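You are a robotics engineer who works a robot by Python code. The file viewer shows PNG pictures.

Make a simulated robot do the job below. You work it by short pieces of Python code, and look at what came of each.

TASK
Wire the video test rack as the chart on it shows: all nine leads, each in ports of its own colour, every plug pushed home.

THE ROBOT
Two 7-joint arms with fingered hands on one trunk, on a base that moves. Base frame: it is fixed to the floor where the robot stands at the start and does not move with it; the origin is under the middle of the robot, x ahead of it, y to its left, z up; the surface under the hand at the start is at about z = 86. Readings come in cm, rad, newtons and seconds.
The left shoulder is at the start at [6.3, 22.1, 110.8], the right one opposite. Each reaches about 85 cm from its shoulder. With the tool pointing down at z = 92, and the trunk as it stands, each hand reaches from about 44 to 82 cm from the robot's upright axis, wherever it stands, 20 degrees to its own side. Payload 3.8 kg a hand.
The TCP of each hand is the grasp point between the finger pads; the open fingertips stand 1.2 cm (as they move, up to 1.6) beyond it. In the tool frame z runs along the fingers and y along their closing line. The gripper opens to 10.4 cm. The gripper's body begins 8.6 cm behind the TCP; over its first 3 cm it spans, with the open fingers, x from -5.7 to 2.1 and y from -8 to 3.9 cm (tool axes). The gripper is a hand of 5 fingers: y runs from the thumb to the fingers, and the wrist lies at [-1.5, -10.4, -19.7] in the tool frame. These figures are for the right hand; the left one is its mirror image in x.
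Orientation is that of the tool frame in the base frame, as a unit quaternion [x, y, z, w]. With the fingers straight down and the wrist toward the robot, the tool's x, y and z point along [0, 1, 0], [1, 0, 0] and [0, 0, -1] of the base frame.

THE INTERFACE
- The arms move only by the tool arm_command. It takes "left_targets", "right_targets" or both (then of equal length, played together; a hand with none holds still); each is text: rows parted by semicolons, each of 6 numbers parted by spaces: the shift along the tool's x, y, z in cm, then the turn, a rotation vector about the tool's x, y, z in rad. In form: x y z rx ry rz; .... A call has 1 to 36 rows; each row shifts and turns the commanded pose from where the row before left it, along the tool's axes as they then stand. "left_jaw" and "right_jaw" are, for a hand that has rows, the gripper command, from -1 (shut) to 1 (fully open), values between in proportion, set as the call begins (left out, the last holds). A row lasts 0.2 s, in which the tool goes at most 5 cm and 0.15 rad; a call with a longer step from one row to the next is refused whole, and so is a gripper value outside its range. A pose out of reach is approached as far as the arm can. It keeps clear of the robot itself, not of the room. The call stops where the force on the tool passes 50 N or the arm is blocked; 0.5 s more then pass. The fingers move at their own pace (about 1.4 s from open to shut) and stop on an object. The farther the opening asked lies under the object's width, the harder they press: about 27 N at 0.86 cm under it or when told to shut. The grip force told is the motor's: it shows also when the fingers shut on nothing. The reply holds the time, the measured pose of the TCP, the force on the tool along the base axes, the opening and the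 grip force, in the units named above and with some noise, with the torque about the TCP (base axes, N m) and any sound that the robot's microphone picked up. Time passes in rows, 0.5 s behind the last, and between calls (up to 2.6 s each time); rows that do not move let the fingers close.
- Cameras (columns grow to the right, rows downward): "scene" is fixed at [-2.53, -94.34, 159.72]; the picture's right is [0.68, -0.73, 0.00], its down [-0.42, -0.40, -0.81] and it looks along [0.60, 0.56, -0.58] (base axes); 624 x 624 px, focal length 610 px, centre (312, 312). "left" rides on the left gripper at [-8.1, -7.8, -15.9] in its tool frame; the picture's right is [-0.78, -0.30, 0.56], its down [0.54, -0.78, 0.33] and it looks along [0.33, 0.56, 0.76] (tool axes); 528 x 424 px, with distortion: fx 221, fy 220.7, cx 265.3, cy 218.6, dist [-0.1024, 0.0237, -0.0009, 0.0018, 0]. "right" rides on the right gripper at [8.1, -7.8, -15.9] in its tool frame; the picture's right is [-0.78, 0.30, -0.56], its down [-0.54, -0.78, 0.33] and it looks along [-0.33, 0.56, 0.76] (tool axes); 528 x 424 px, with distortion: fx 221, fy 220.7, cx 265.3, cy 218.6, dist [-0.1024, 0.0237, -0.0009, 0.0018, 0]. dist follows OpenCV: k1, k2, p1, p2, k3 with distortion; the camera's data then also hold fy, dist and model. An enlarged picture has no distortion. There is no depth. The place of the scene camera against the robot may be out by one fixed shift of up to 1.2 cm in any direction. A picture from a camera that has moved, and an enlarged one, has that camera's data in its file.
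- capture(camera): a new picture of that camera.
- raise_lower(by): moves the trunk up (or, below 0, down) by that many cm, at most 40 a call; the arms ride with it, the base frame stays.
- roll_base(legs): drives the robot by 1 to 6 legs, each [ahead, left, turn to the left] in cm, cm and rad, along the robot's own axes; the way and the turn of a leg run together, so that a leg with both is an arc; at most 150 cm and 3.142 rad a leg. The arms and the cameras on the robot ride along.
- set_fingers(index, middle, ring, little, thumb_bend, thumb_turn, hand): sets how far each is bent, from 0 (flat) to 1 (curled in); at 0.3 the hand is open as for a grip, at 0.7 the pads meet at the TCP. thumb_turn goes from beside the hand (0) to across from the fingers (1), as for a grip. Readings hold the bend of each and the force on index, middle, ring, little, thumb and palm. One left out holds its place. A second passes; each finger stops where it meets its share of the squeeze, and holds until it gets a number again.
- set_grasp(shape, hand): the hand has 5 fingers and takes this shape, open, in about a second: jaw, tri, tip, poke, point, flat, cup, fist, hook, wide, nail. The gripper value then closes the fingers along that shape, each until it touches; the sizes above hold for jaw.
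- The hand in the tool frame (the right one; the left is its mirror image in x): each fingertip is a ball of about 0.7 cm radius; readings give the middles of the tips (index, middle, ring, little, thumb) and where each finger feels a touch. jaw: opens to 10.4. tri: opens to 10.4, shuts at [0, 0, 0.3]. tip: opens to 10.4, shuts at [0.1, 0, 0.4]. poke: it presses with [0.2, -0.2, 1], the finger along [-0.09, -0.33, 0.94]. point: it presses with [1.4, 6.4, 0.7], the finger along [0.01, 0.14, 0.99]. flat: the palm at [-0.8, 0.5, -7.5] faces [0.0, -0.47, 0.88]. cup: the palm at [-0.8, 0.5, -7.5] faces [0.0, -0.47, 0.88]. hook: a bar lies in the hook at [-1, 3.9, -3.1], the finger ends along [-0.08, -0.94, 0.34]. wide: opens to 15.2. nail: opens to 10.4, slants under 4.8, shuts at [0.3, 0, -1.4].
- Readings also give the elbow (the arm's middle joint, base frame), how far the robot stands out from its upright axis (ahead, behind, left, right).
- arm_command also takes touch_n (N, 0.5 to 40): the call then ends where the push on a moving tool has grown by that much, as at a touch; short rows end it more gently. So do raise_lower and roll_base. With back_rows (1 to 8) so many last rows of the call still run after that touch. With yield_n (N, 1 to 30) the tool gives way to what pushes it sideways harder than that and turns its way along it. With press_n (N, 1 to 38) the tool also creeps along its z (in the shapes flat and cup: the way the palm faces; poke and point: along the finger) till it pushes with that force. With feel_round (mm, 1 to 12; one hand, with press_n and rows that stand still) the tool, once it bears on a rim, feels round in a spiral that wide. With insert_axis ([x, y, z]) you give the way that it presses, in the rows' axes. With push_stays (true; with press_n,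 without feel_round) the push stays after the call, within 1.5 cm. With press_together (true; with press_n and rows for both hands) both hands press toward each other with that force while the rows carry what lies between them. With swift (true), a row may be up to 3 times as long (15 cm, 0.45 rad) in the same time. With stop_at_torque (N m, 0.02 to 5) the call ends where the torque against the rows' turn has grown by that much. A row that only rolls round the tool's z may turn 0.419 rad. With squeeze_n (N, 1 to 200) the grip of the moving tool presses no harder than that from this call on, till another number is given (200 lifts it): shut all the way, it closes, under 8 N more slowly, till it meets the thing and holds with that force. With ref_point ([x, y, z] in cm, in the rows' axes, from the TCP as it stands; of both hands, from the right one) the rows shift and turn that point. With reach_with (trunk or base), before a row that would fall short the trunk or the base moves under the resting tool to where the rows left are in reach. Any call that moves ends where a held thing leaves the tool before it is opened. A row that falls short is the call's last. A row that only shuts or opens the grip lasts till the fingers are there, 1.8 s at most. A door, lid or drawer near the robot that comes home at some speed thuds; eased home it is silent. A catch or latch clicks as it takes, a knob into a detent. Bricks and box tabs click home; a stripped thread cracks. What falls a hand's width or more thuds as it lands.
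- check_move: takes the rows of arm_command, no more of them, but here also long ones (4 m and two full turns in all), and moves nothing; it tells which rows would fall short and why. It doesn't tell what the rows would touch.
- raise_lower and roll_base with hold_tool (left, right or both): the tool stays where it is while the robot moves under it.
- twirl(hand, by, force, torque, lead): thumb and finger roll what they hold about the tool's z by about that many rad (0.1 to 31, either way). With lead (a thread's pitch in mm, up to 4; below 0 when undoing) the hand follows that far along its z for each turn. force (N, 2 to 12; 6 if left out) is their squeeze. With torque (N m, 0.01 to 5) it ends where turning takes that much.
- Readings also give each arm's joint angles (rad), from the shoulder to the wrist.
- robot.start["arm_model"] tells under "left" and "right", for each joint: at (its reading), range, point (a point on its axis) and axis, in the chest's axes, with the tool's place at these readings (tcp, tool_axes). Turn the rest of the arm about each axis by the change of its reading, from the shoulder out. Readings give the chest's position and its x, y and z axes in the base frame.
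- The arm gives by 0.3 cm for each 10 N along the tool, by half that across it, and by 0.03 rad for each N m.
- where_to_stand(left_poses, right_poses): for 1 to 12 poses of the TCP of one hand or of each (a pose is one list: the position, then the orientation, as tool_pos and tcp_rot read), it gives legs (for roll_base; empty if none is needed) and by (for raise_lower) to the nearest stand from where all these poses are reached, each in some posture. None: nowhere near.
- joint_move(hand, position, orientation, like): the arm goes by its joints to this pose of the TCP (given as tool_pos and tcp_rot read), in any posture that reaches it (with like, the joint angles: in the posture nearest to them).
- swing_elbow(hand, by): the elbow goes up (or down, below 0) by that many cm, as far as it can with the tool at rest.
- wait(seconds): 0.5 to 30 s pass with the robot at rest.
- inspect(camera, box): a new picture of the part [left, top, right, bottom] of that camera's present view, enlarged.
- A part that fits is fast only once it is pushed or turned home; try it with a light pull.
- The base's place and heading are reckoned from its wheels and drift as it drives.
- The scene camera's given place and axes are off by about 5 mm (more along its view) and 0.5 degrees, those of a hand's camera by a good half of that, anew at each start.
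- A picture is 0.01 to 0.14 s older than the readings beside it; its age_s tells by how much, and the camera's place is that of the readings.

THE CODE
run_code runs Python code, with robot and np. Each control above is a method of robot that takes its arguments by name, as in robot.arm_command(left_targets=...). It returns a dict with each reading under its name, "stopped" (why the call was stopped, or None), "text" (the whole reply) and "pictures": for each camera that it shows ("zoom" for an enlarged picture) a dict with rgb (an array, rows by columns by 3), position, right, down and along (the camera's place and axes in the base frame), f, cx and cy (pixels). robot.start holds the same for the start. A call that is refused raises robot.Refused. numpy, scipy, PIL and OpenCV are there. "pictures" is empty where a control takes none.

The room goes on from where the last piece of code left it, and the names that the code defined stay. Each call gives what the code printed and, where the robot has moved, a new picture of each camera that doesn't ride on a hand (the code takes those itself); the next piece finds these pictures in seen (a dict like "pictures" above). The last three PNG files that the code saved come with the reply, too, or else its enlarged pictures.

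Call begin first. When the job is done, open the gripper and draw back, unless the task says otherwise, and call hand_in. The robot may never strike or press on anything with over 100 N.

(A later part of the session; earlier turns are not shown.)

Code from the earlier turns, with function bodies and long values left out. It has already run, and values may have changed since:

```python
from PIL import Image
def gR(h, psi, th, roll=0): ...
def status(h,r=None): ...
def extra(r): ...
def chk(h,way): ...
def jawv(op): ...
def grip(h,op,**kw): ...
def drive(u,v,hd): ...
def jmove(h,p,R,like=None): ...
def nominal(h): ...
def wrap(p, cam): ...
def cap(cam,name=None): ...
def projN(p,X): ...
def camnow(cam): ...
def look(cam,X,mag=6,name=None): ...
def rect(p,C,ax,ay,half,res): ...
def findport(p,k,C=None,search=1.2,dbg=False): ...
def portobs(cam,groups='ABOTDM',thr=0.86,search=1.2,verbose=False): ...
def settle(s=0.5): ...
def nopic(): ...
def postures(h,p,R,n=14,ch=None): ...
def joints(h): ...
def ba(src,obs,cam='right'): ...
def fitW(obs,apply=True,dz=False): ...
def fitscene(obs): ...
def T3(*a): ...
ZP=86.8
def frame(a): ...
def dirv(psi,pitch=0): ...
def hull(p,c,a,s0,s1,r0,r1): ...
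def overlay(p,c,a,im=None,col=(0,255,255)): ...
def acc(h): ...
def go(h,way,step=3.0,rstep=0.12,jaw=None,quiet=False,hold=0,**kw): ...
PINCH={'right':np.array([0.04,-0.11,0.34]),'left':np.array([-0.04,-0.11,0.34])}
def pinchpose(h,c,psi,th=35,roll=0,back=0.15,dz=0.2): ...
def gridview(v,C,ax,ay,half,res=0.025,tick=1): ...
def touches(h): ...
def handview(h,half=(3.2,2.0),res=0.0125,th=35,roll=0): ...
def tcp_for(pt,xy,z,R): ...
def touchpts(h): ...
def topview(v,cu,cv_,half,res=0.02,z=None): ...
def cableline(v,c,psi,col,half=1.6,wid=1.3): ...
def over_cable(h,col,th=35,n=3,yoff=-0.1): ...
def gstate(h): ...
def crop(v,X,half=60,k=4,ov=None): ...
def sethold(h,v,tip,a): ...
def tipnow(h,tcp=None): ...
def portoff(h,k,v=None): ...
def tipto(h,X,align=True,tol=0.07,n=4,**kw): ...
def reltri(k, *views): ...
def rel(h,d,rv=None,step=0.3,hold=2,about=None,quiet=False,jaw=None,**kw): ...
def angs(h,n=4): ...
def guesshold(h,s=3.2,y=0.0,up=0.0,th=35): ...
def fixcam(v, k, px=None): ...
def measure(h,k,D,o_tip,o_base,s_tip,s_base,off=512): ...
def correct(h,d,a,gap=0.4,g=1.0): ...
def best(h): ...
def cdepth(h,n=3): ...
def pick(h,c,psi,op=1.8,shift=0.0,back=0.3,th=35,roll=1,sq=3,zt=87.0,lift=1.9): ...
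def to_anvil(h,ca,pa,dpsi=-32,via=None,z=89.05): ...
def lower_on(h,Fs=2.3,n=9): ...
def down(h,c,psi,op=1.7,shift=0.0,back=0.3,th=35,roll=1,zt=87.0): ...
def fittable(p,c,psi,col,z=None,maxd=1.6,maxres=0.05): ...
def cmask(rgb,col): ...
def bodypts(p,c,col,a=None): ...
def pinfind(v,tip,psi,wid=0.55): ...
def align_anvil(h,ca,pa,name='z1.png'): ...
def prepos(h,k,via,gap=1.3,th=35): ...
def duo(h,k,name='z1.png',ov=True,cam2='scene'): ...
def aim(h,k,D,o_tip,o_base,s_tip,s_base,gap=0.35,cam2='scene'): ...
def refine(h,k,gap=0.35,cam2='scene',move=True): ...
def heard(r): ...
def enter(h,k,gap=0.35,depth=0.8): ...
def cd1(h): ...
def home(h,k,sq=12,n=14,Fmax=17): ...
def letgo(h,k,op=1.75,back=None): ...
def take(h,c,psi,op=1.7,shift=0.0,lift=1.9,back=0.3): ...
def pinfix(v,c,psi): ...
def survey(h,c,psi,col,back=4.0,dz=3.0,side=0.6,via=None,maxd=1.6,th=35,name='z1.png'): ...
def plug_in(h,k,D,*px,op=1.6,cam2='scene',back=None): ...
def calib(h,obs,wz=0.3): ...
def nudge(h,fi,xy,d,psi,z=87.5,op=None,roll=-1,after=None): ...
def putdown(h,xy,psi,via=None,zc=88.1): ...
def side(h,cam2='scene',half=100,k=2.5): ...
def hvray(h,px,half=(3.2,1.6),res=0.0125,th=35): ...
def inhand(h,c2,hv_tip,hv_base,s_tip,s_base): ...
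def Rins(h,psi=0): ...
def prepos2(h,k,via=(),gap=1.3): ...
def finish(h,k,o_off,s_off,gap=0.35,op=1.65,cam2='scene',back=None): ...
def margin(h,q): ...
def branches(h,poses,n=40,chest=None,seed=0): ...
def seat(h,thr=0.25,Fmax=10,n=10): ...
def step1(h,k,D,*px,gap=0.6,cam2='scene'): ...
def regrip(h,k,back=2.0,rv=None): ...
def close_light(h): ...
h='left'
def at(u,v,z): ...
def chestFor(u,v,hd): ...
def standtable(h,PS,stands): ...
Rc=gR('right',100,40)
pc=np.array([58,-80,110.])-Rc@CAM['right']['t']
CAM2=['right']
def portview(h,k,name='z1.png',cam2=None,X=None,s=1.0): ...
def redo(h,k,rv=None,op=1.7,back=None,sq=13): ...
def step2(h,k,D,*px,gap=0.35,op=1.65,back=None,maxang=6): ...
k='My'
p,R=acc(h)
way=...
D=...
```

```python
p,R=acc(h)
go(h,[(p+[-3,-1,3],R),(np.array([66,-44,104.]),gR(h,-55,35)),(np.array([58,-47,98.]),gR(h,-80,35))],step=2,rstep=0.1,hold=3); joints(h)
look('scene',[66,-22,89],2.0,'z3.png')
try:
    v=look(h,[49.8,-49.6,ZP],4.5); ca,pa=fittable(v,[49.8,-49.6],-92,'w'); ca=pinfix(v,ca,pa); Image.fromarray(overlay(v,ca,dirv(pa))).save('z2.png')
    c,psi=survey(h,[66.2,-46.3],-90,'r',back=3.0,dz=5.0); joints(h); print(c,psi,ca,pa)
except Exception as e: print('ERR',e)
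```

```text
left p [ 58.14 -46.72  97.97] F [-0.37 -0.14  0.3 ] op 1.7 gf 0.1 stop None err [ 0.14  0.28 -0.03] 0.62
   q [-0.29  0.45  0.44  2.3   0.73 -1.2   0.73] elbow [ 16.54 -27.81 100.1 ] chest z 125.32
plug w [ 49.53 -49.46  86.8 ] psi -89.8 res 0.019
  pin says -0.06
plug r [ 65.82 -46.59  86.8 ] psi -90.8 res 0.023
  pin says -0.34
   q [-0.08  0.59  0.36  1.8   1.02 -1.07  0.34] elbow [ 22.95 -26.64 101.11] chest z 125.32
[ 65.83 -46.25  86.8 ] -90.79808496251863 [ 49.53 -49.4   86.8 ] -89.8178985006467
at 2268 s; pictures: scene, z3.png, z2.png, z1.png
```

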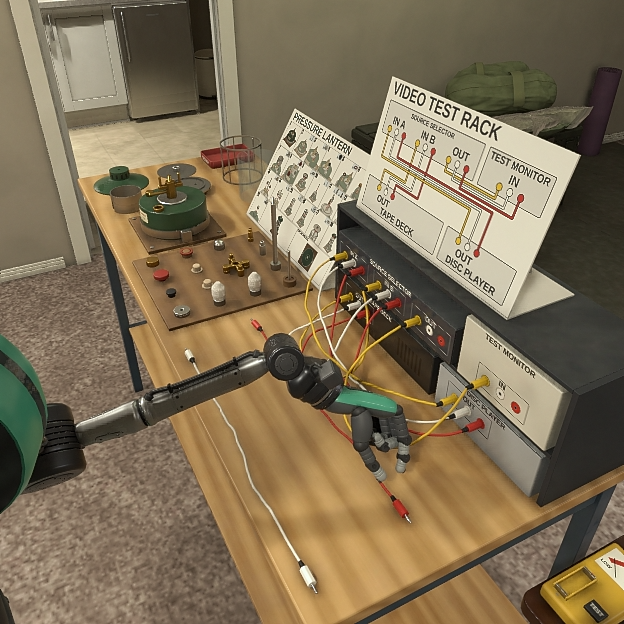

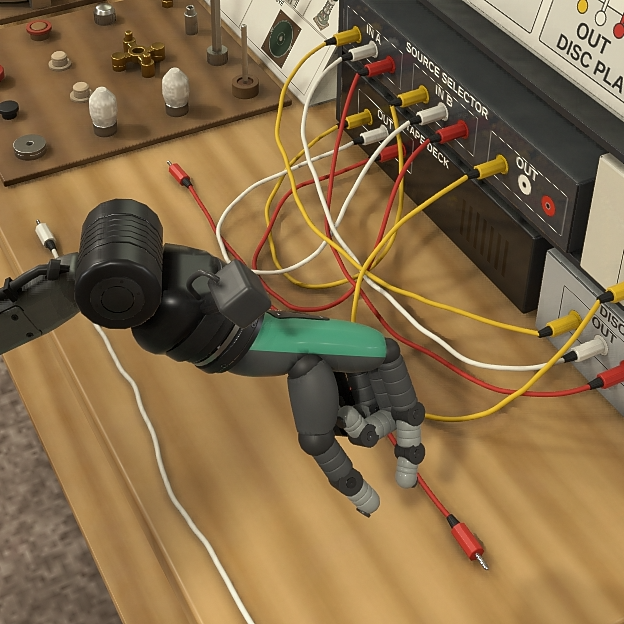

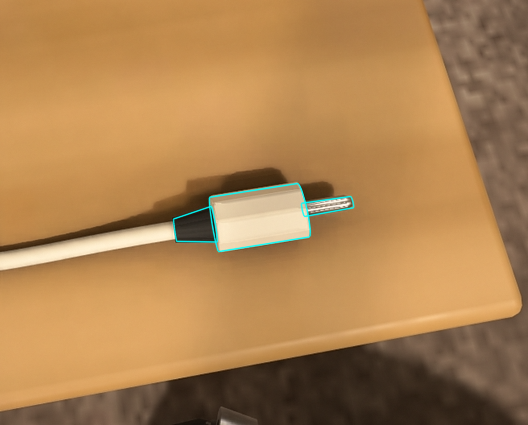

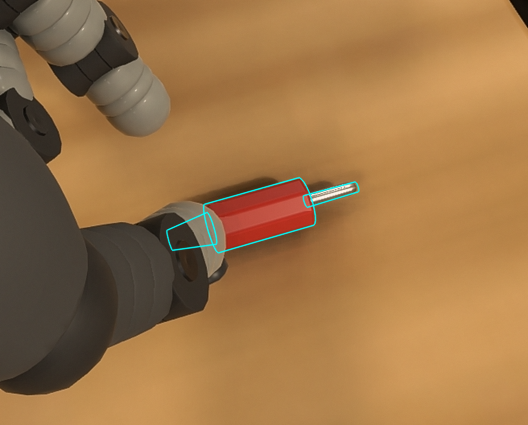

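```python
try:
    take(h,c,psi,op=1.7,back=0.3)
    im=to_anvil(h,ca,pa,dpsi=-23,via=[(np.array([55,-48,89.1]),gR(h,-100,35)),(np.array([48,-49.3,89.3]),gR(h,-88,35))]); align_anvil(h,ca,pa); cd=cdepth(h,2); print(gstate(h),cd); joints(h)
    if cd is not None and cd<0.6: seat(h,thr=0.28,n=8)
except Exception as e: print('ERR',e)
print(best(h)[0],gstate(h))
```

```text
down z 87.14 [1.02 0.7  3.8 ] [0.7, 0.0, 0.0, 0.0, 2.5, 0.0]
 close 0.7 [-0.86 -0.85  2.7 ] op 0.91 gf 3.3 f [2.9, 0.0, 0.0, 0.0, 4.5, 0.1] tips [-0.1   1.1   0.42] [ 0.04 -1.23  0.38] dist 2.33 ang [19, 32] 0.5413975
 close 0.6 [0.73 0.06 3.5 ] op 1.50 gf 3.1 f [4.1, 0.1, 0.1, 0.0, 1.3, 0.0] tips [-0.06  1.22  0.32] [-0.07 -1.07  0.18] dist 2.29 ang [83, 13] 0.57155
 held op 1.31 gf 2.4 f [1.6, 0.1, 0.0, 0.1, 1.7, 0.0] tips [-0.06  1.22  0.32] [-0.03 -1.12  0.18] dist 2.34 ang [23, 20] 0.3999275
 over anvil [ 0.01 -0.01 -0.02] op 1.31 gf 3.0 f [1.5, 0.0, 0.0, 0.1, 1.5, 0.1] tips [-0.06  1.22  0.32] [-0.03 -1.12  0.18] dist 2.34 ang [24, 23]
 anvil off [-0.05 -0.12  0.  ]
 anvil off [-0.04  0.03  0.  ]
op 1.22 gf 3.1 f [1.7, 0.0, 0.1, 0.0, 1.6, 0.1] tips [-0.12  1.39  0.25] [ 0.02 -1.02  0.18] dist 2.42 ang [24, 30] 0.48800499999999997
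   q [-0.69  0.24  0.21  2.44  0.18 -0.87  1.04] elbow [  4.1  -30.32 102.2 ] chest z 125.4
 on anvil i 4 z 88.23 [ 0.63 -0.83  4.7 ] op 1.21 gf 2.9 f [2.9, 0.0, 0.0, 0.1, 2.9, 0.0] tips [-0.12  1.39  0.25] [-0.14 -0.92  0.16] dist 2.31 ang [26, 21]
   [0.36 0.46 4.5 ] 3.0 0.36668333333333325
   [0.62 0.34 4.1 ] 3.4 0.31409
   [1.87 0.7  3.9 ] 3.3 0.360255
   [-0.61  1.05  4.6 ] 3.1 0.4372666666666667
   [-0.29  0.21  3.2 ] 2.3 0.4259266666666667
   [-0.69 -0.15  4.9 ] 2.2 0.40964000000000006
   [-0.98  0.06  6.8 ] 2.1 0.3442483333333334
   [-1.33  1.    6.3 ] 2.3 0.35042
 seated op 1.19 gf 3.1 f [2.1, 0.0, 0.1, 0.0, 2.2, 0.1] tips [-0.07  1.3   0.4 ] [-0.04 -1.11  0.28] dist 2.41 ang [-18, -1] 0.17499125
[ 49.44 -49.16  88.4 ] op 1.19 gf 3.0 f [2.2, 0.0, 0.0, 0.0, 2.3, 0.0] tips [-0.07  1.3   0.4 ] [-0.04 -1.11  0.28] dist 2.41 ang [-11, 0]
at 2328 s; pictures: scene, z2.png, z1.png, z3.png
```

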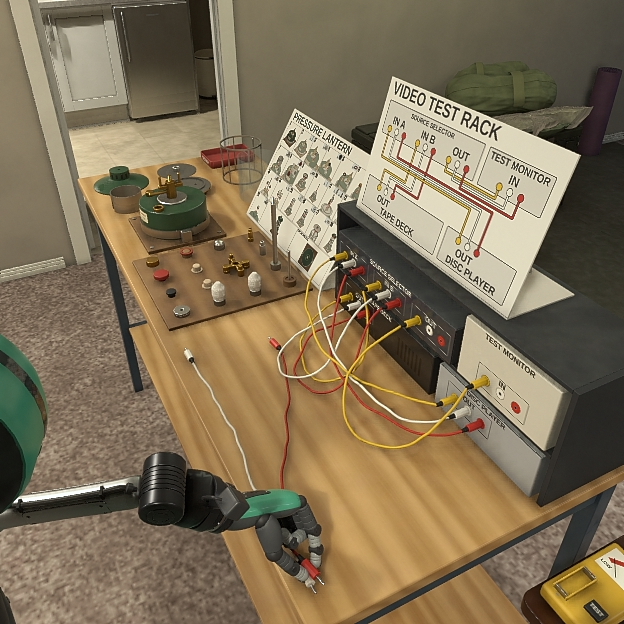

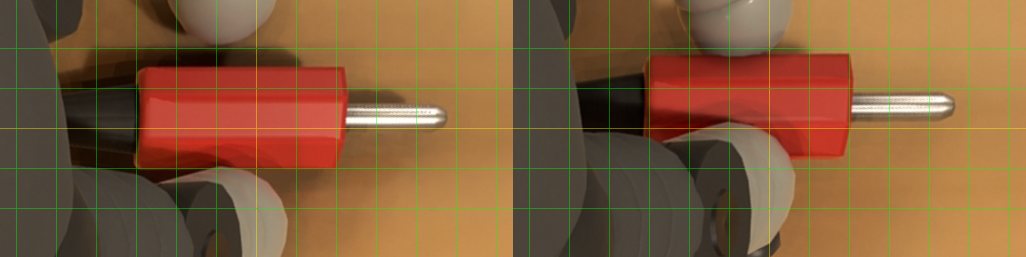

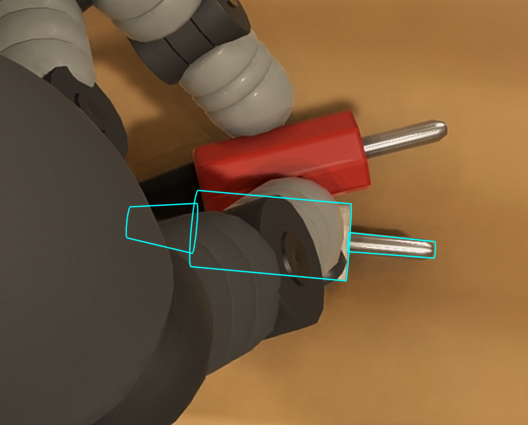

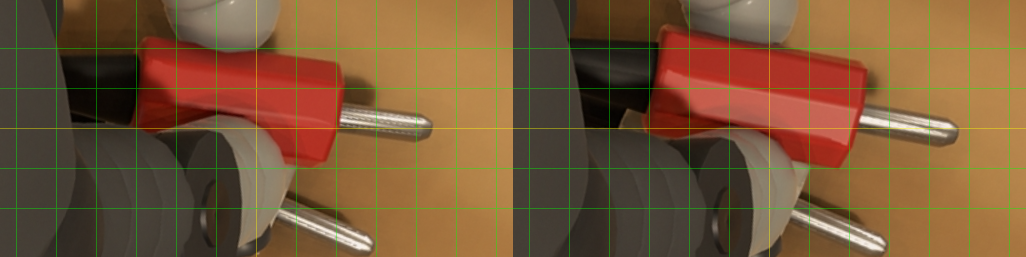

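```python
r=go('right',[(pc+[-3,-4,8],Rc),(np.array([44,-104,112.]),gR('right',50,35)),(np.array([28,-122,114.]),gR('right',20,35))],step=2.5,rstep=0.1,hold=1)
p,R=acc(h)
way=[(p+[0.5,0,2.0],R),(np.array([54,-52,91.5]),gR(h,-95,35)),(np.array([55,-62,92]),gR(h,-98,35))]
print(chk(h,way+[(np.array([55,-76,94]),gR(h,-97,35))]).split('\n')[0])
r=go(h,way,step=0.6,rstep=0.05,hold=2,touch_n=2); print(gstate(h))
look('scene',[63,-14,88],3,'z1.png')
if not r['stopped']:
    r=go(h,[(np.array([55,-76,94]),gR(h,-97,35))],step=0.6,rstep=0.05,hold=2,touch_n=2); print(gstate(h)); joints(h)
    look('scene',[62,-22,88],3,'z2.png')
```

```text
right p [  27.98 -122.17  114.03] F [0.46 0.49 0.5 ] op 1.59 gf 0.1 stop None err [-0.02 -0.17  0.03] 0.12
every row is in reach
left p [ 55.17 -62.2   91.97] F [-0.01  0.32 -0.6 ] op 0.68 gf 3.1 stop None err [ 0.17 -0.2  -0.03] 0.44
op 0.68 gf 3.1 f [2.9, 0.0, 0.0, 0.1, 2.9, 0.0] tips [-0.04  1.33  0.48] [-0.04 -1.11  0.28] dist 2.45 ang [-6, 4]
left p [ 54.85 -76.05  94.  ] F [ 1.03  0.38 -0.6 ] op 0.64 gf 3.2 stop None err [-0.15 -0.05 -0.  ] 0.06
op 0.64 gf 3.2 f [3.0, 0.0, 0.0, 0.0, 3.0, 0.0] tips [-0.04  1.33  0.48] [-0.04 -1.11  0.28] dist 2.45 ang [-11, 8]
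   q [ 0.21  0.3  -0.45  2.03  0.25 -1.18  1.02] elbow [ 27.07 -38.56  97.53] chest z 125.15
at 2349 s; pictures: scene, z1.png, z2.png
```

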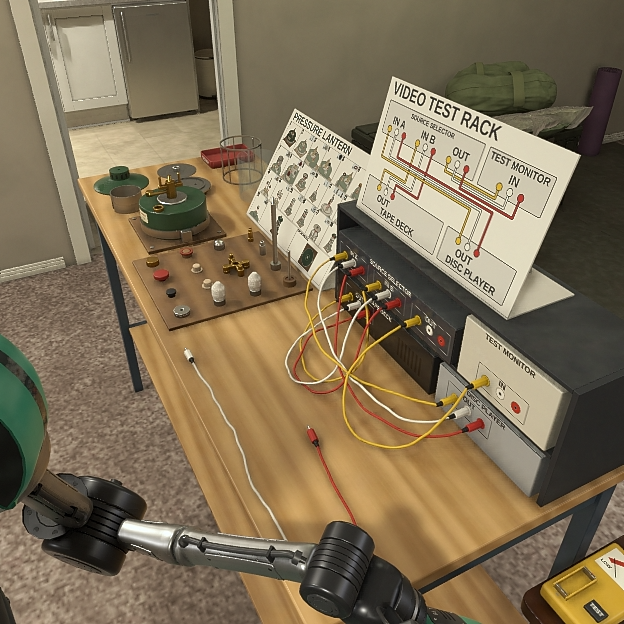

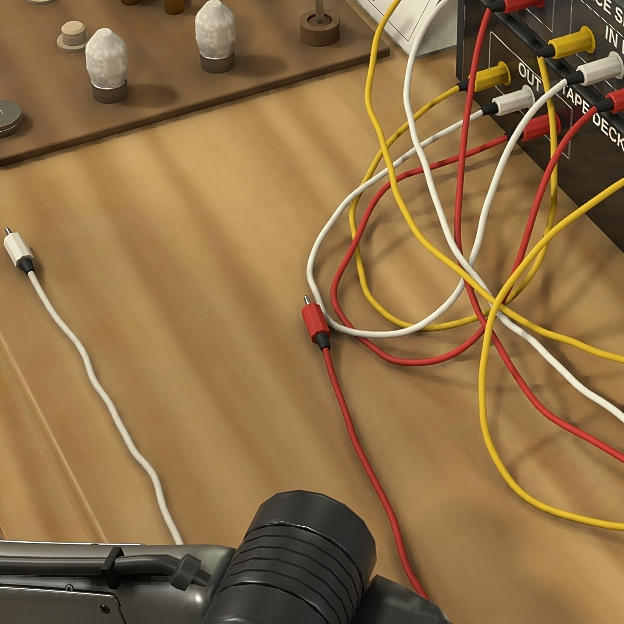

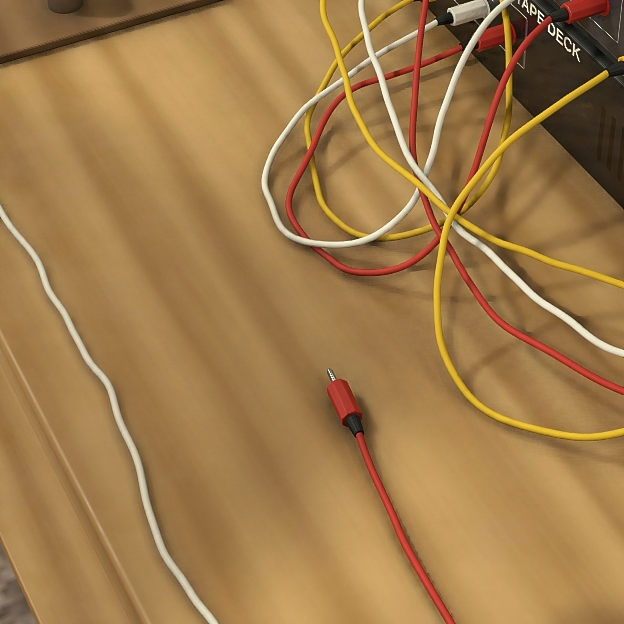

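```python
way1=[(np.array([57,-70,106.]),gR(h,-92,45)),(np.array([58,-62,120.]),gR(h,-84,65)),(np.array([58,-54,130.]),gR(h,-78,82)),(np.array([58,-51.5,142.5]),gR(h,-72,95))]
t=chk(h,way1); print(t.split('\n')[0])
if 'every row' in t:
    r=go(h,way1,step=0.7,rstep=0.05,hold=2); print(gstate(h)); joints(h); settle(3)
    look('scene',[58,-47,90],3,'z1.png')
    if not r['stopped']:
        r=go(h,[(np.array([58,-50,140.]),gR(h,-72,95)),(np.array([57.5,-42,134.]),gR(h,-70,90)),(np.array([57,-35,127.]),gR(h,-65,80))],step=0.5,rstep=0.05,hold=3); print(gstate(h)); joints(h)
        look('scene',[58,-42,90],3,'z2.png')
```

```text
every row is in reach
left p [ 57.87 -51.55 142.5 ] F [-0.03  0.95  0.3 ] op 0.92 gf 3.1 stop None err [-0.13 -0.05 -0.  ] 0.6
op 0.92 gf 3.1 f [2.9, 0.1, 0.0, 0.0, 3.0, 0.0] tips [-0.16  1.2   0.37] [-0.04 -1.11  0.28] dist 2.31 ang [6, -10]
   q [ 0.74  0.41  0.46  2.38  0.87 -1.52  1.62] elbow [ 39.56 -37.06 106.51] chest z 125.15
left p [ 57.12 -34.97 127.01] F [-0.06  0.73  0.8 ] op 1.0 gf 2.9 stop None err [0.12 0.03 0.01] 0.31
op 1.00 gf 2.9 f [2.9, 0.0, 0.1, 0.1, 2.9, 0.1] tips [-0.12  1.17  0.42] [ 0.   -1.12  0.33] dist 2.29 ang [-4, -3]
   q [ 0.33  0.35  1.08  2.31  1.19 -1.66  1.06] elbow [ 30.32 -34.18  99.84] chest z 125.15
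at 2380 s; pictures: scene, z1.png, z2.png
```

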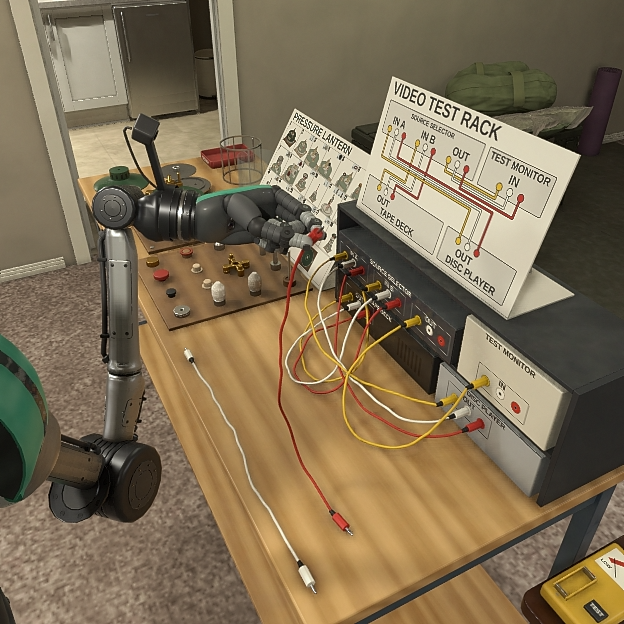

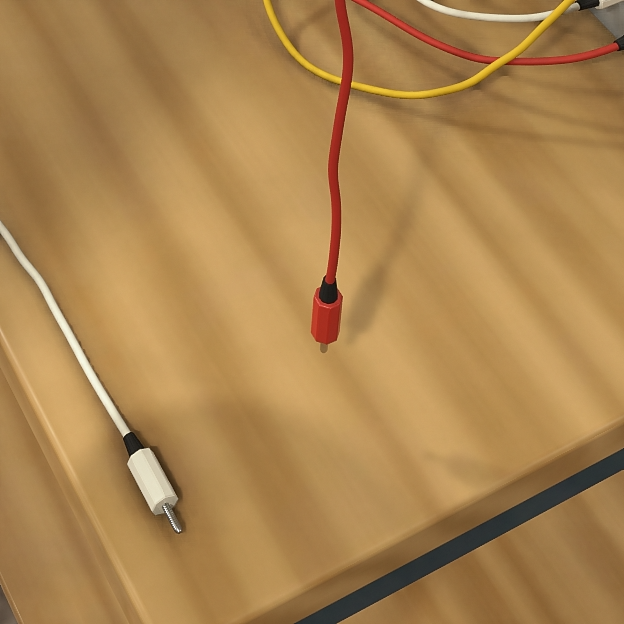

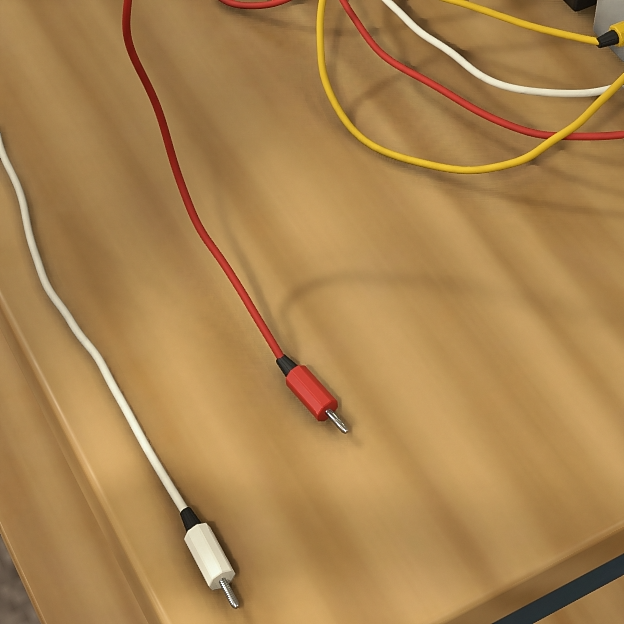

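```python
k='Or'
r=go('right',[(np.array([44,-104,112.]),gR('right',50,35)),(np.array([56,-84,104.]),gR('right',75,38)),(pc+[0,0,4],Rc),(pc+[0,0,3],Rc)],step=2.5,rstep=0.1,hold=1)
way=[(np.array([57,-27,116.]),gR(h,-55,58)),(np.array([62,-25,107.]),gR(h,-35,42)),(np.array([70,-27.5,102.5]),gR(h,-15,38))]
print(chk(h,way).split('\n')[0])
r=go(h,way,step=0.8,rstep=0.05,hold=2); print(gstate(h)); joints(h)
prepos(h,k,via=[],gap=1.6,th=38); joints(h)
D=duo(h,k,cam2='scene'); D2=duo(h,k,name='z2.png',cam2='right')
```

```text
right p [ 65.5 -74.2  95.3] F [-0.34  0.62  0.9 ] op 1.59 gf 0.1 stop None err [0.07 0.18 0.1 ] 0.5
every row is in reach
left p [ 69.93 -27.5  102.31] F [ 0.25  0.2  -0.3 ] op 0.93 gf 2.9 stop None err [-0.07  0.   -0.19] 0.32
op 0.93 gf 2.9 f [3.1, 0.0, 0.1, 0.1, 3.1, 0.0] tips [-0.12  1.17  0.42] [ 0.   -1.15  0.27] dist 2.33 ang [-12, 4]
   q [ 0.21  0.29  0.49  2.   -0.21 -1.48  1.35] elbow [ 27.9  -36.14  98.1 ] chest z 125.11
left p [ 78.78 -28.94  99.32] F [ 0.76 -0.04 -0.2 ] op 0.93 gf 2.7 stop None err [-0.09  0.1   0.25] 0.6
op 0.93 gf 2.7 f [3.1, 0.0, 0.0, 0.0, 3.1, 0.0] tips [-0.12  1.17  0.42] [ 0.   -1.15  0.27] dist 2.33 ang [6, 8]
   q [ 0.53  0.26  0.3   1.51 -0.56 -1.41  1.68] elbow [ 34.8  -39.75 101.14] chest z 125.11
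at 2401 s; pictures: scene, z1.png, z2.png
```

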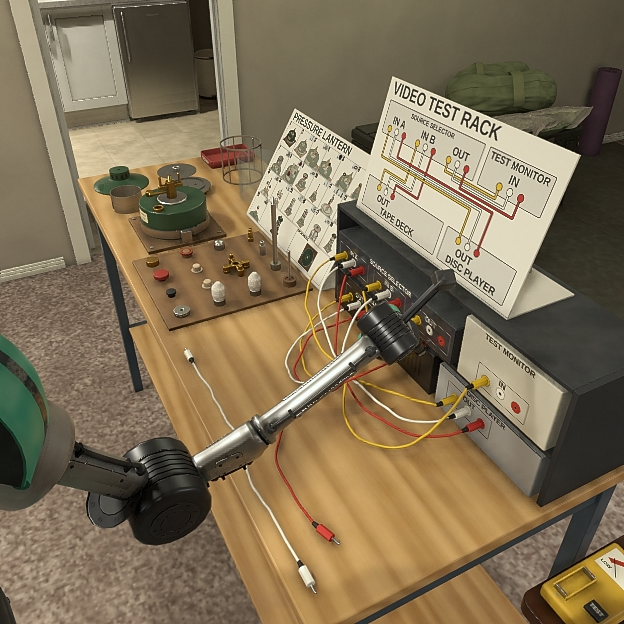

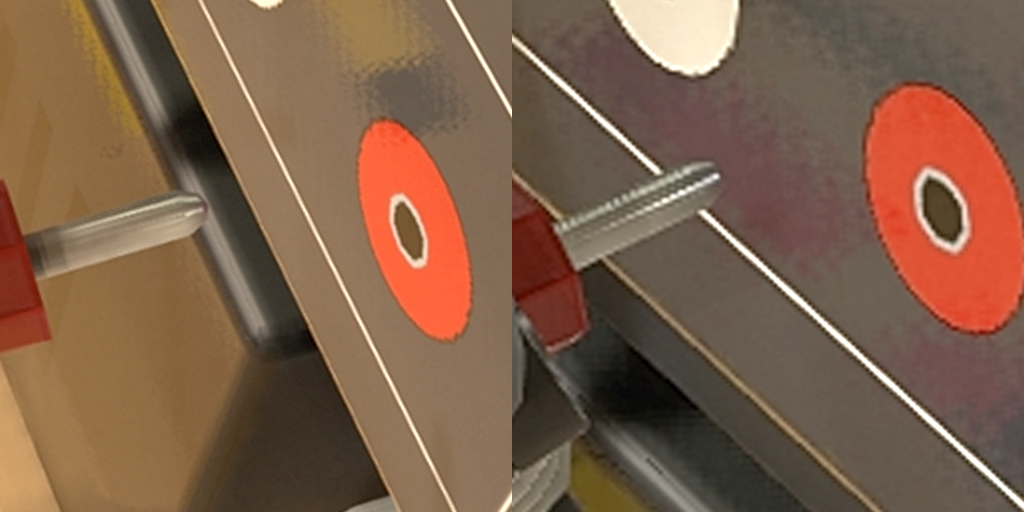

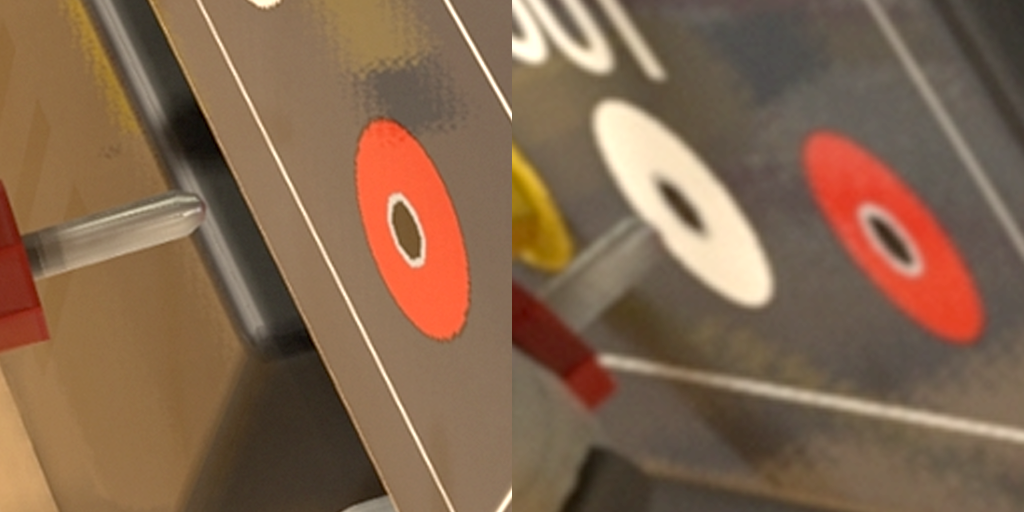

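```python
try:
    D=step1(h,k,D,(207,208),(30,259),(721,178),(567,247),cam2='scene'); D2=duo(h,k,name='z2.png',cam2='right')
except Exception as e: print('ERR',e)
```

```text
tip-hole [-1.73  0.3   0.68] miss 0.00 yaw -3.0 pitch 9.4 camfix [0.12 0.   0.06] [ 0. -0.  0.]
in tool (array([-2.71,  0.04,  1.5 ]), array([-0.88, -0.05,  0.48]))
   [ 80.05 -29.53  99.19] F [-0.82 -0.09  0.  ] 3.1 3.1
op 0.93 gf 3.1 f [3.1, 0.1, 0.0, 0.1, 3.1, 0.0] tips [-0.12  1.17  0.42] [ 0.   -1.15  0.27] dist 2.33 ang [-2, -7]
   q [ 0.69  0.28  0.26  1.31 -0.61 -1.54  1.64] elbow [ 38.31 -40.76 104.44] chest z 125.11
at 2407 s; pictures: scene, z1.png, z2.png
```

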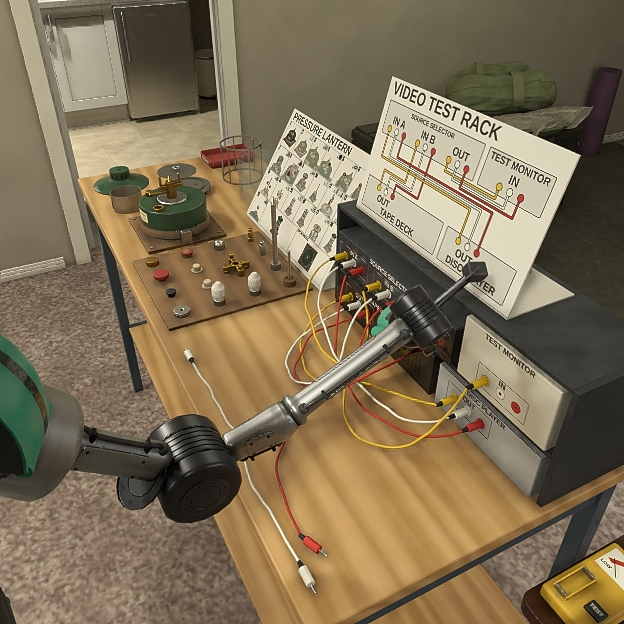

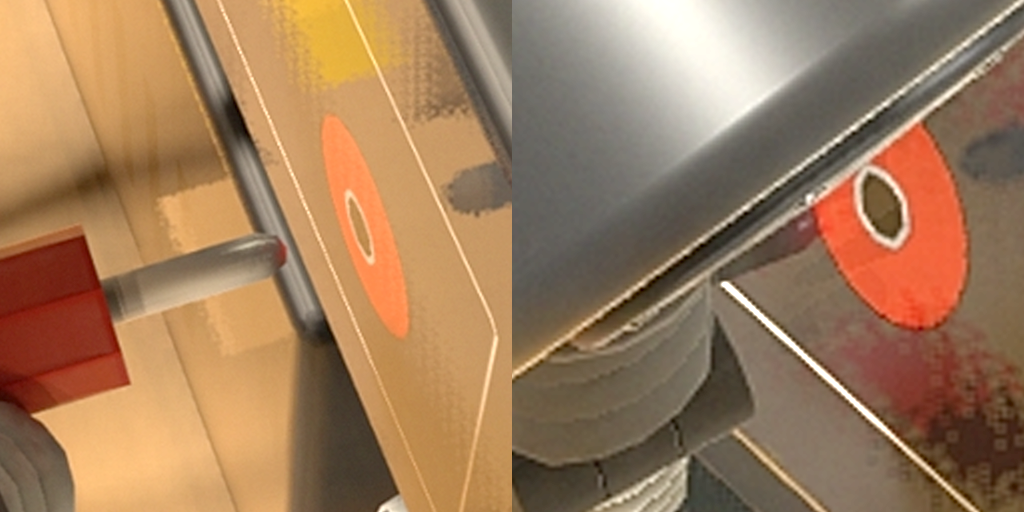

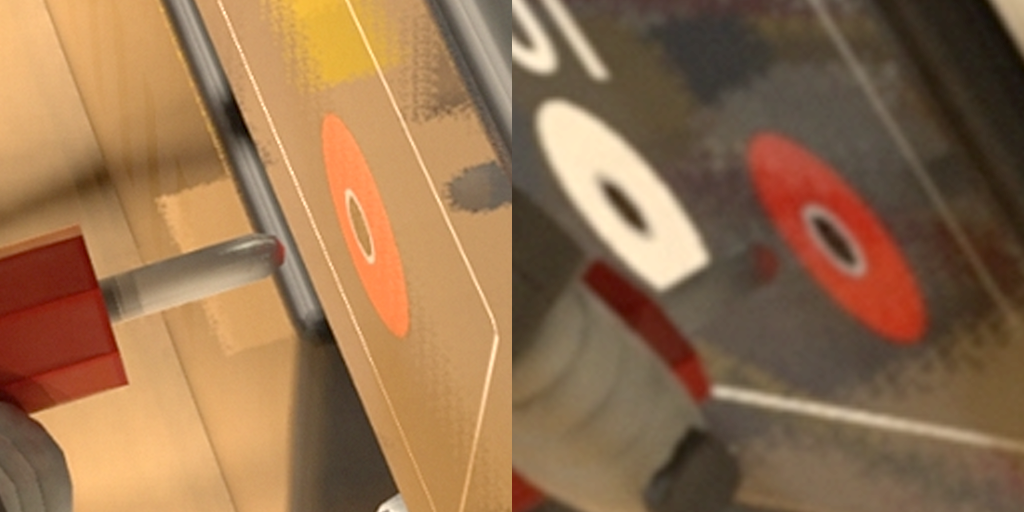

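```python
CAM2[0]='right'
try:
    reltri(k,(D[0],(360,228),(287,253)),(D[1],(881,206),(822,222)))
    print(step2(h,k,D2,(285,252),(107,301),(778,257),(668,315),op=1.7,maxang=7))
except Exception as e: print('ERR',e)
```

```text
tip-hole [-0.61 -0.11  0.17] res [ 0.01  0.   -0.01 -0.  ]
tip-hole [-0.63 -0.08  0.09] miss 0.01 yaw -2.2 pitch 2.7 camfix [0.15 0.01 0.04] [ 0.29 -0.09  0.2 ]
in tool (array([-2.79, -0.05,  1.31]), array([-0.9 , -0.08,  0.44]))
  depth -0.15 [ 0.03 -0.95  0.  ] 3.1 3.1
  depth 0.05 [-0.39  0.18 -0.4 ] 3.1 3.1
  depth 0.25 [ 0.7  -0.17  0.1 ] 3.1 3.1
  depth 0.45 [-1.71  0.    0.  ] 6.0 6.0
  depth 0.65 [-4.19  0.36 -0.3 ] 5.8 6.3
op 0.89 gf 6.2 f [5.8, 0.0, 0.1, 0.1, 6.3, 0.0] tips [-0.12  1.17  0.42] [ 0.06 -0.98  0.25] dist 2.16 ang [-13, 2] 0.28217000000000003
   [-6.6  -0.32 -0.2 ] 10.7 11.4 0.2
   [-7.18 -0.22  0.2 ] 11.2 12.1 0.19
   [-7.16 -1.7   0.3 ] 11.0 12.9 0.16
   [-9.11 -1.9  -0.1 ] 10.4 12.8 0.22
   [-9.91 -1.77  0.  ] 10.9 12.6 0.23
   [-11.52  -0.88  -0.5 ] 11.1 12.5 0.18
   [-11.96  -0.83  -1.  ] 11.3 12.5 0.2
   [-12.33  -0.43  -0.3 ] 11.1 12.4 0.22
  ! ['heard: snap']
   [-9.24 -0.99 -0.6 ] 10.8 12.7 0.18
 open [0.15 1.02 0.  ] [0.0, 0.0, 0.1, 0.1, 0.0, 0.0]
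True
at 2444 s; pictures: scene, z2.png, z3.png
```

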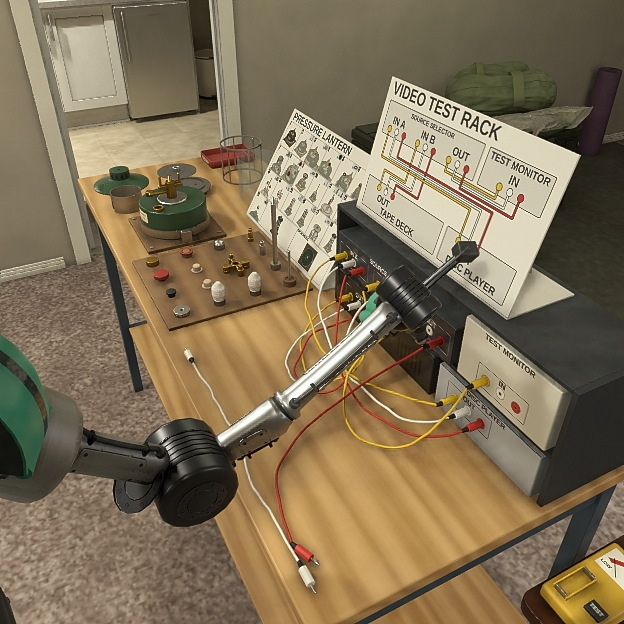

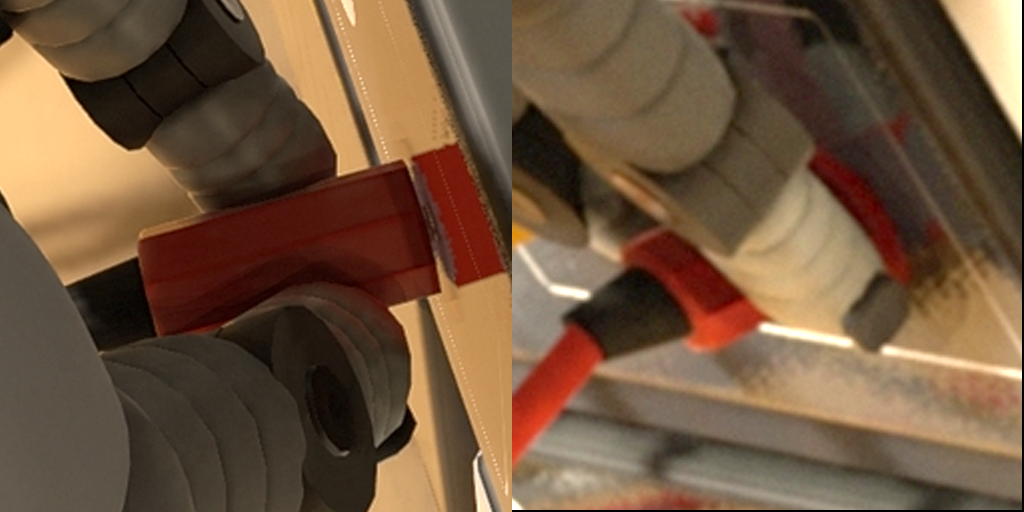

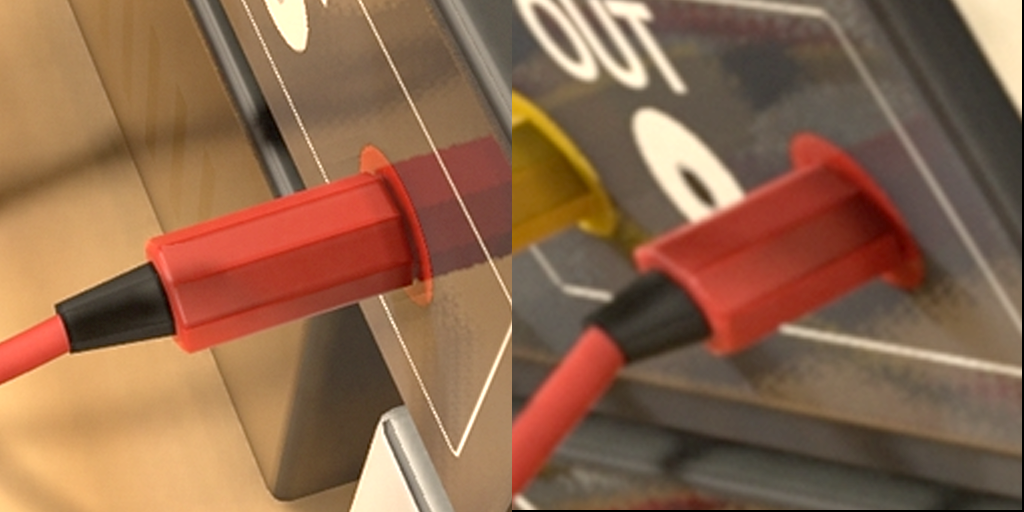

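```python
p,R=acc(h)
go(h,[(p+[-3,-1,3],R),(np.array([64,-36,105.]),gR(h,-55,35)),(np.array([54,-41,97.]),gR(h,-80,35))],step=2,rstep=0.1,hold=3); joints(h)
v=look(h,[51,-46.5,ZP],4); Image.fromarray(topview(v,51,-47,(6,5),0.02)).save('z3.png')
vs=look('scene',[51,-46.5,87],6,'z2.png')
try: c,psi=fittable(v,[51.2,-46.3],-72,'r',maxd=2.5,maxres=0.07)
except Exception as e: print('ERR',e)
```

```text
left p [ 54.03 -41.06  97.03] F [-0.35  0.08 -0.1 ] op 1.81 gf 0.0 stop None err [ 0.03 -0.06  0.03] 0.33
   q [-0.38  0.24  0.69  2.35  0.87 -1.29  0.46] elbow [ 11.75 -31.7   98.5 ] chest z 125.16
plug r [ 50.49 -46.27  86.8 ] psi -67.2 res 0.024
at 2448 s; pictures: scene, z3.png, z2.png
```

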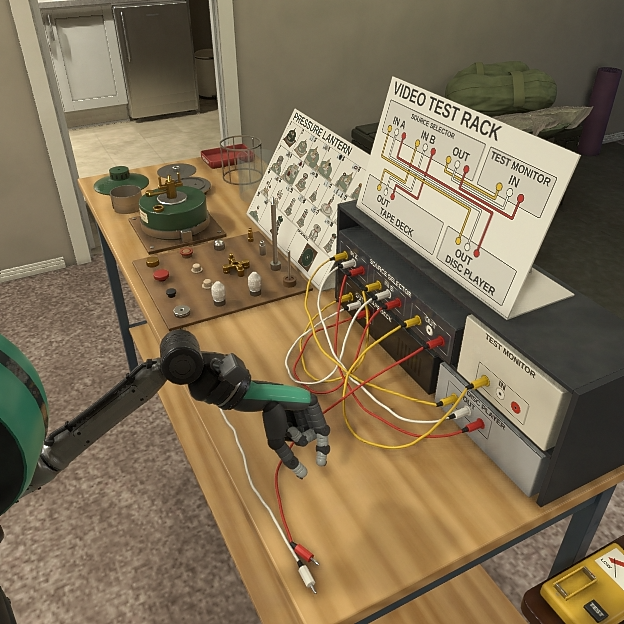

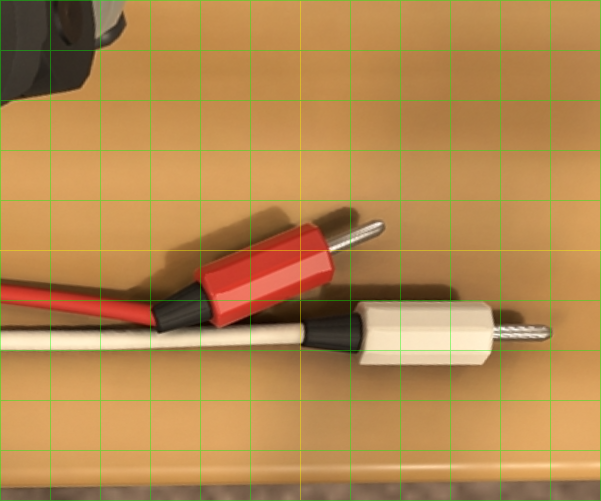

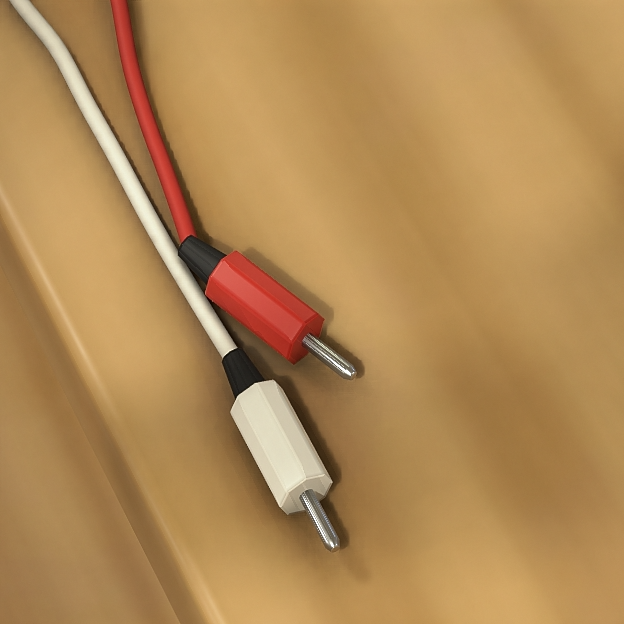

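```python
try:
    c,psi=survey(h,c[:2],psi,'r',back=3.0,dz=4.0); joints(h); print(c,psi)
    cc=c-0.25*dirv(psi)
    take(h,cc,-82,op=2.35,back=0.0,shift=-0.1)
    look('right',[50.5,-46,88],5,'z3.png')
except Exception as e: print('ERR',e)
```

```text
plug r [ 50.35 -46.22  86.8 ] psi -67.6 res 0.020
  pin says 0.01
   q [-0.73  0.13  0.47  2.48  0.52 -0.92  0.74] elbow [  1.95 -31.78 102.67] chest z 125.23
[ 50.35 -46.22  86.8 ] -67.63346134587054
 down z 87.24 [-1.07 -0.29  3.9 ] [3.3, 0.1, 0.0, 0.0, 0.0, 0.0]
 close 0.7 [-0.51  0.24  3.2 ] op 0.89 gf 3.0 f [2.7, 0.1, 0.1, 0.0, 3.3, 0.0] tips [-0.06  0.98  0.33] [-0.14 -1.45  0.28] dist 2.43 ang [32, 85] 0.7394799999999999
 held op 0.88 gf 3.4 f [2.1, 0.1, 0.1, 0.1, 2.1, 0.0] tips [-0.1   0.92  0.42] [-0.02 -1.37  0.24] dist 2.30 ang [21, 19] 0.428575
at 2460 s; pictures: scene, z1.png, z2.png, z3.png
```

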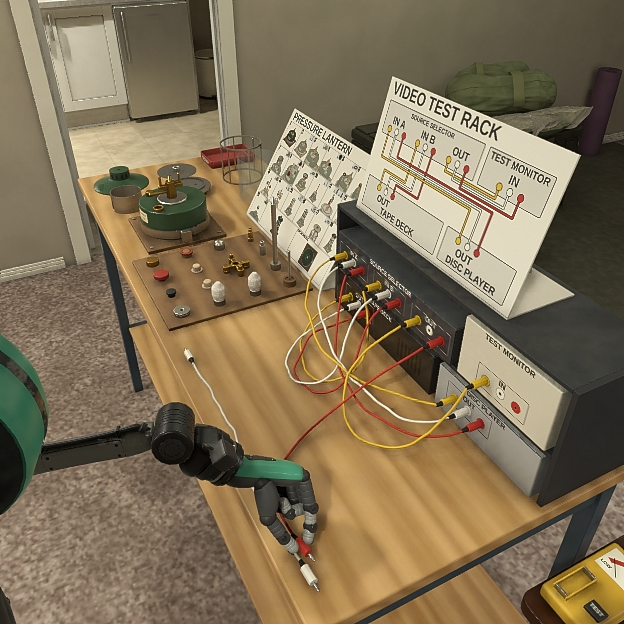

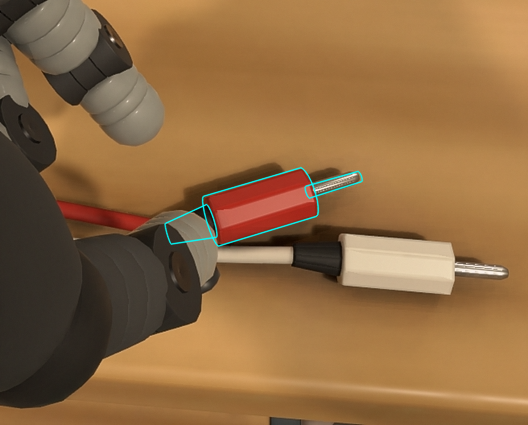

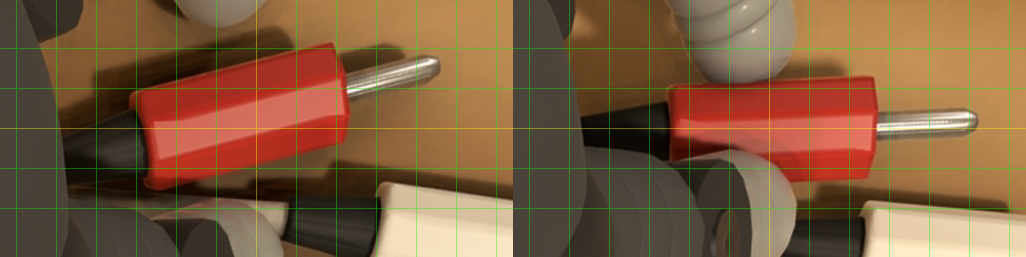

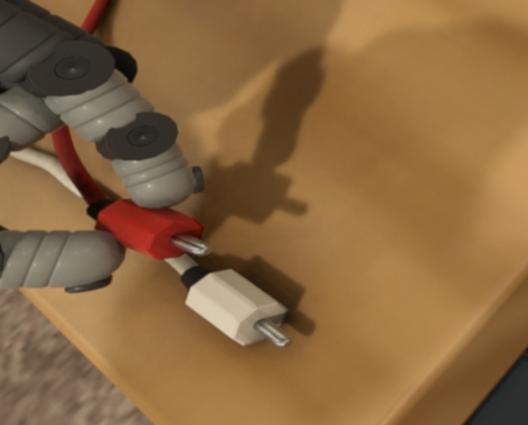

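```python
try:
    v=look(h,[49.5,-49.5,ZP],4.5); ca,pa=fittable(v,[49.5,-49.5],-88,'w'); ca=pinfix(v,ca,pa); print(ca,pa)
    PINCH['left']=PINCH['left']+[0,-0.1,0]
    im=to_anvil(h,ca,pa,dpsi=-22); align_anvil(h,ca,pa); cd=cdepth(h,2); print(gstate(h),cd); joints(h)
    PINCH['left']=np.array([-0.04,-0.11,0.34])
    if cd is not None and cd<0.6: seat(h,thr=0.28,n=8)
except Exception as e: print('ERR',e)
PINCH['left']=np.array([-0.04,-0.11,0.34])
print(best(h)[0],gstate(h))
```

```text
plug w [ 49.66 -49.55  86.8 ] psi -87.3 res 0.010
  pin says -0.16
[ 49.65 -49.39  86.8 ] -87.27062226595879
 over anvil [ 0.05 -0.   -0.02] op 0.88 gf 2.8 f [2.0, 0.0, 0.0, 0.1, 2.1, 0.1] tips [-0.1   0.92  0.42] [-0.02 -1.37  0.24] dist 2.30 ang [15, 19]
 anvil off [0.02 0.12 0.  ]
op 0.88 gf 3.1 f [2.0, 0.0, 0.0, 0.0, 2.1, 0.0] tips [-0.1   0.92  0.42] [-0.02 -1.37  0.24] dist 2.30 ang [18, 17] 0.45008249999999994
   q [-0.68  0.19  0.21  2.44  0.15 -0.88  1.03] elbow [  3.99 -31.56 101.53] chest z 125.14
 on anvil i 4 z 88.29 [0.06 0.13 3.4 ] op 0.86 gf 3.0 f [3.4, 0.1, 0.0, 0.0, 3.4, 0.0] tips [-0.17  0.93  0.43] [ 0.06 -1.4   0.33] dist 2.34 ang [6, 2]
   [-0.63 -0.02  4.6 ] 3.7 0.34584666666666664
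   [0.95 0.03 5.5 ] 4.7 0.2837333333333333
   [0.58 0.75 6.  ] 5.1 0.28209999999999996
   [-0.72 -1.23  5.7 ] 3.6 0.3013616666666666
   [ 0.9  -0.41  1.9 ] 3.2 0.2889366666666666
   [ 0.23 -0.34  2.1 ] 3.7 0.2866033333333333
   [-0.32 -0.01  3.8 ] 3.7 0.31049666666666664
   [ 0.26 -0.12  5.8 ] 3.4 0.34694333333333327
 seated op 1.00 gf 3.1 f [2.7, 0.0, 0.1, 0.0, 2.7, 0.0] tips [-0.05  0.83  0.37] [-0.01 -1.41  0.31] dist 2.24 ang [-11, -11] 0.13955375
[ 49.7  -49.2   88.42] op 1.01 gf 3.1 f [2.7, 0.0, 0.0, 0.1, 2.7, 0.0] tips [-0.05  0.83  0.37] [-0.01 -1.41  0.31] dist 2.24 ang [-4, -8]
at 2498 s; pictures: scene, z1.png, z3.png
```

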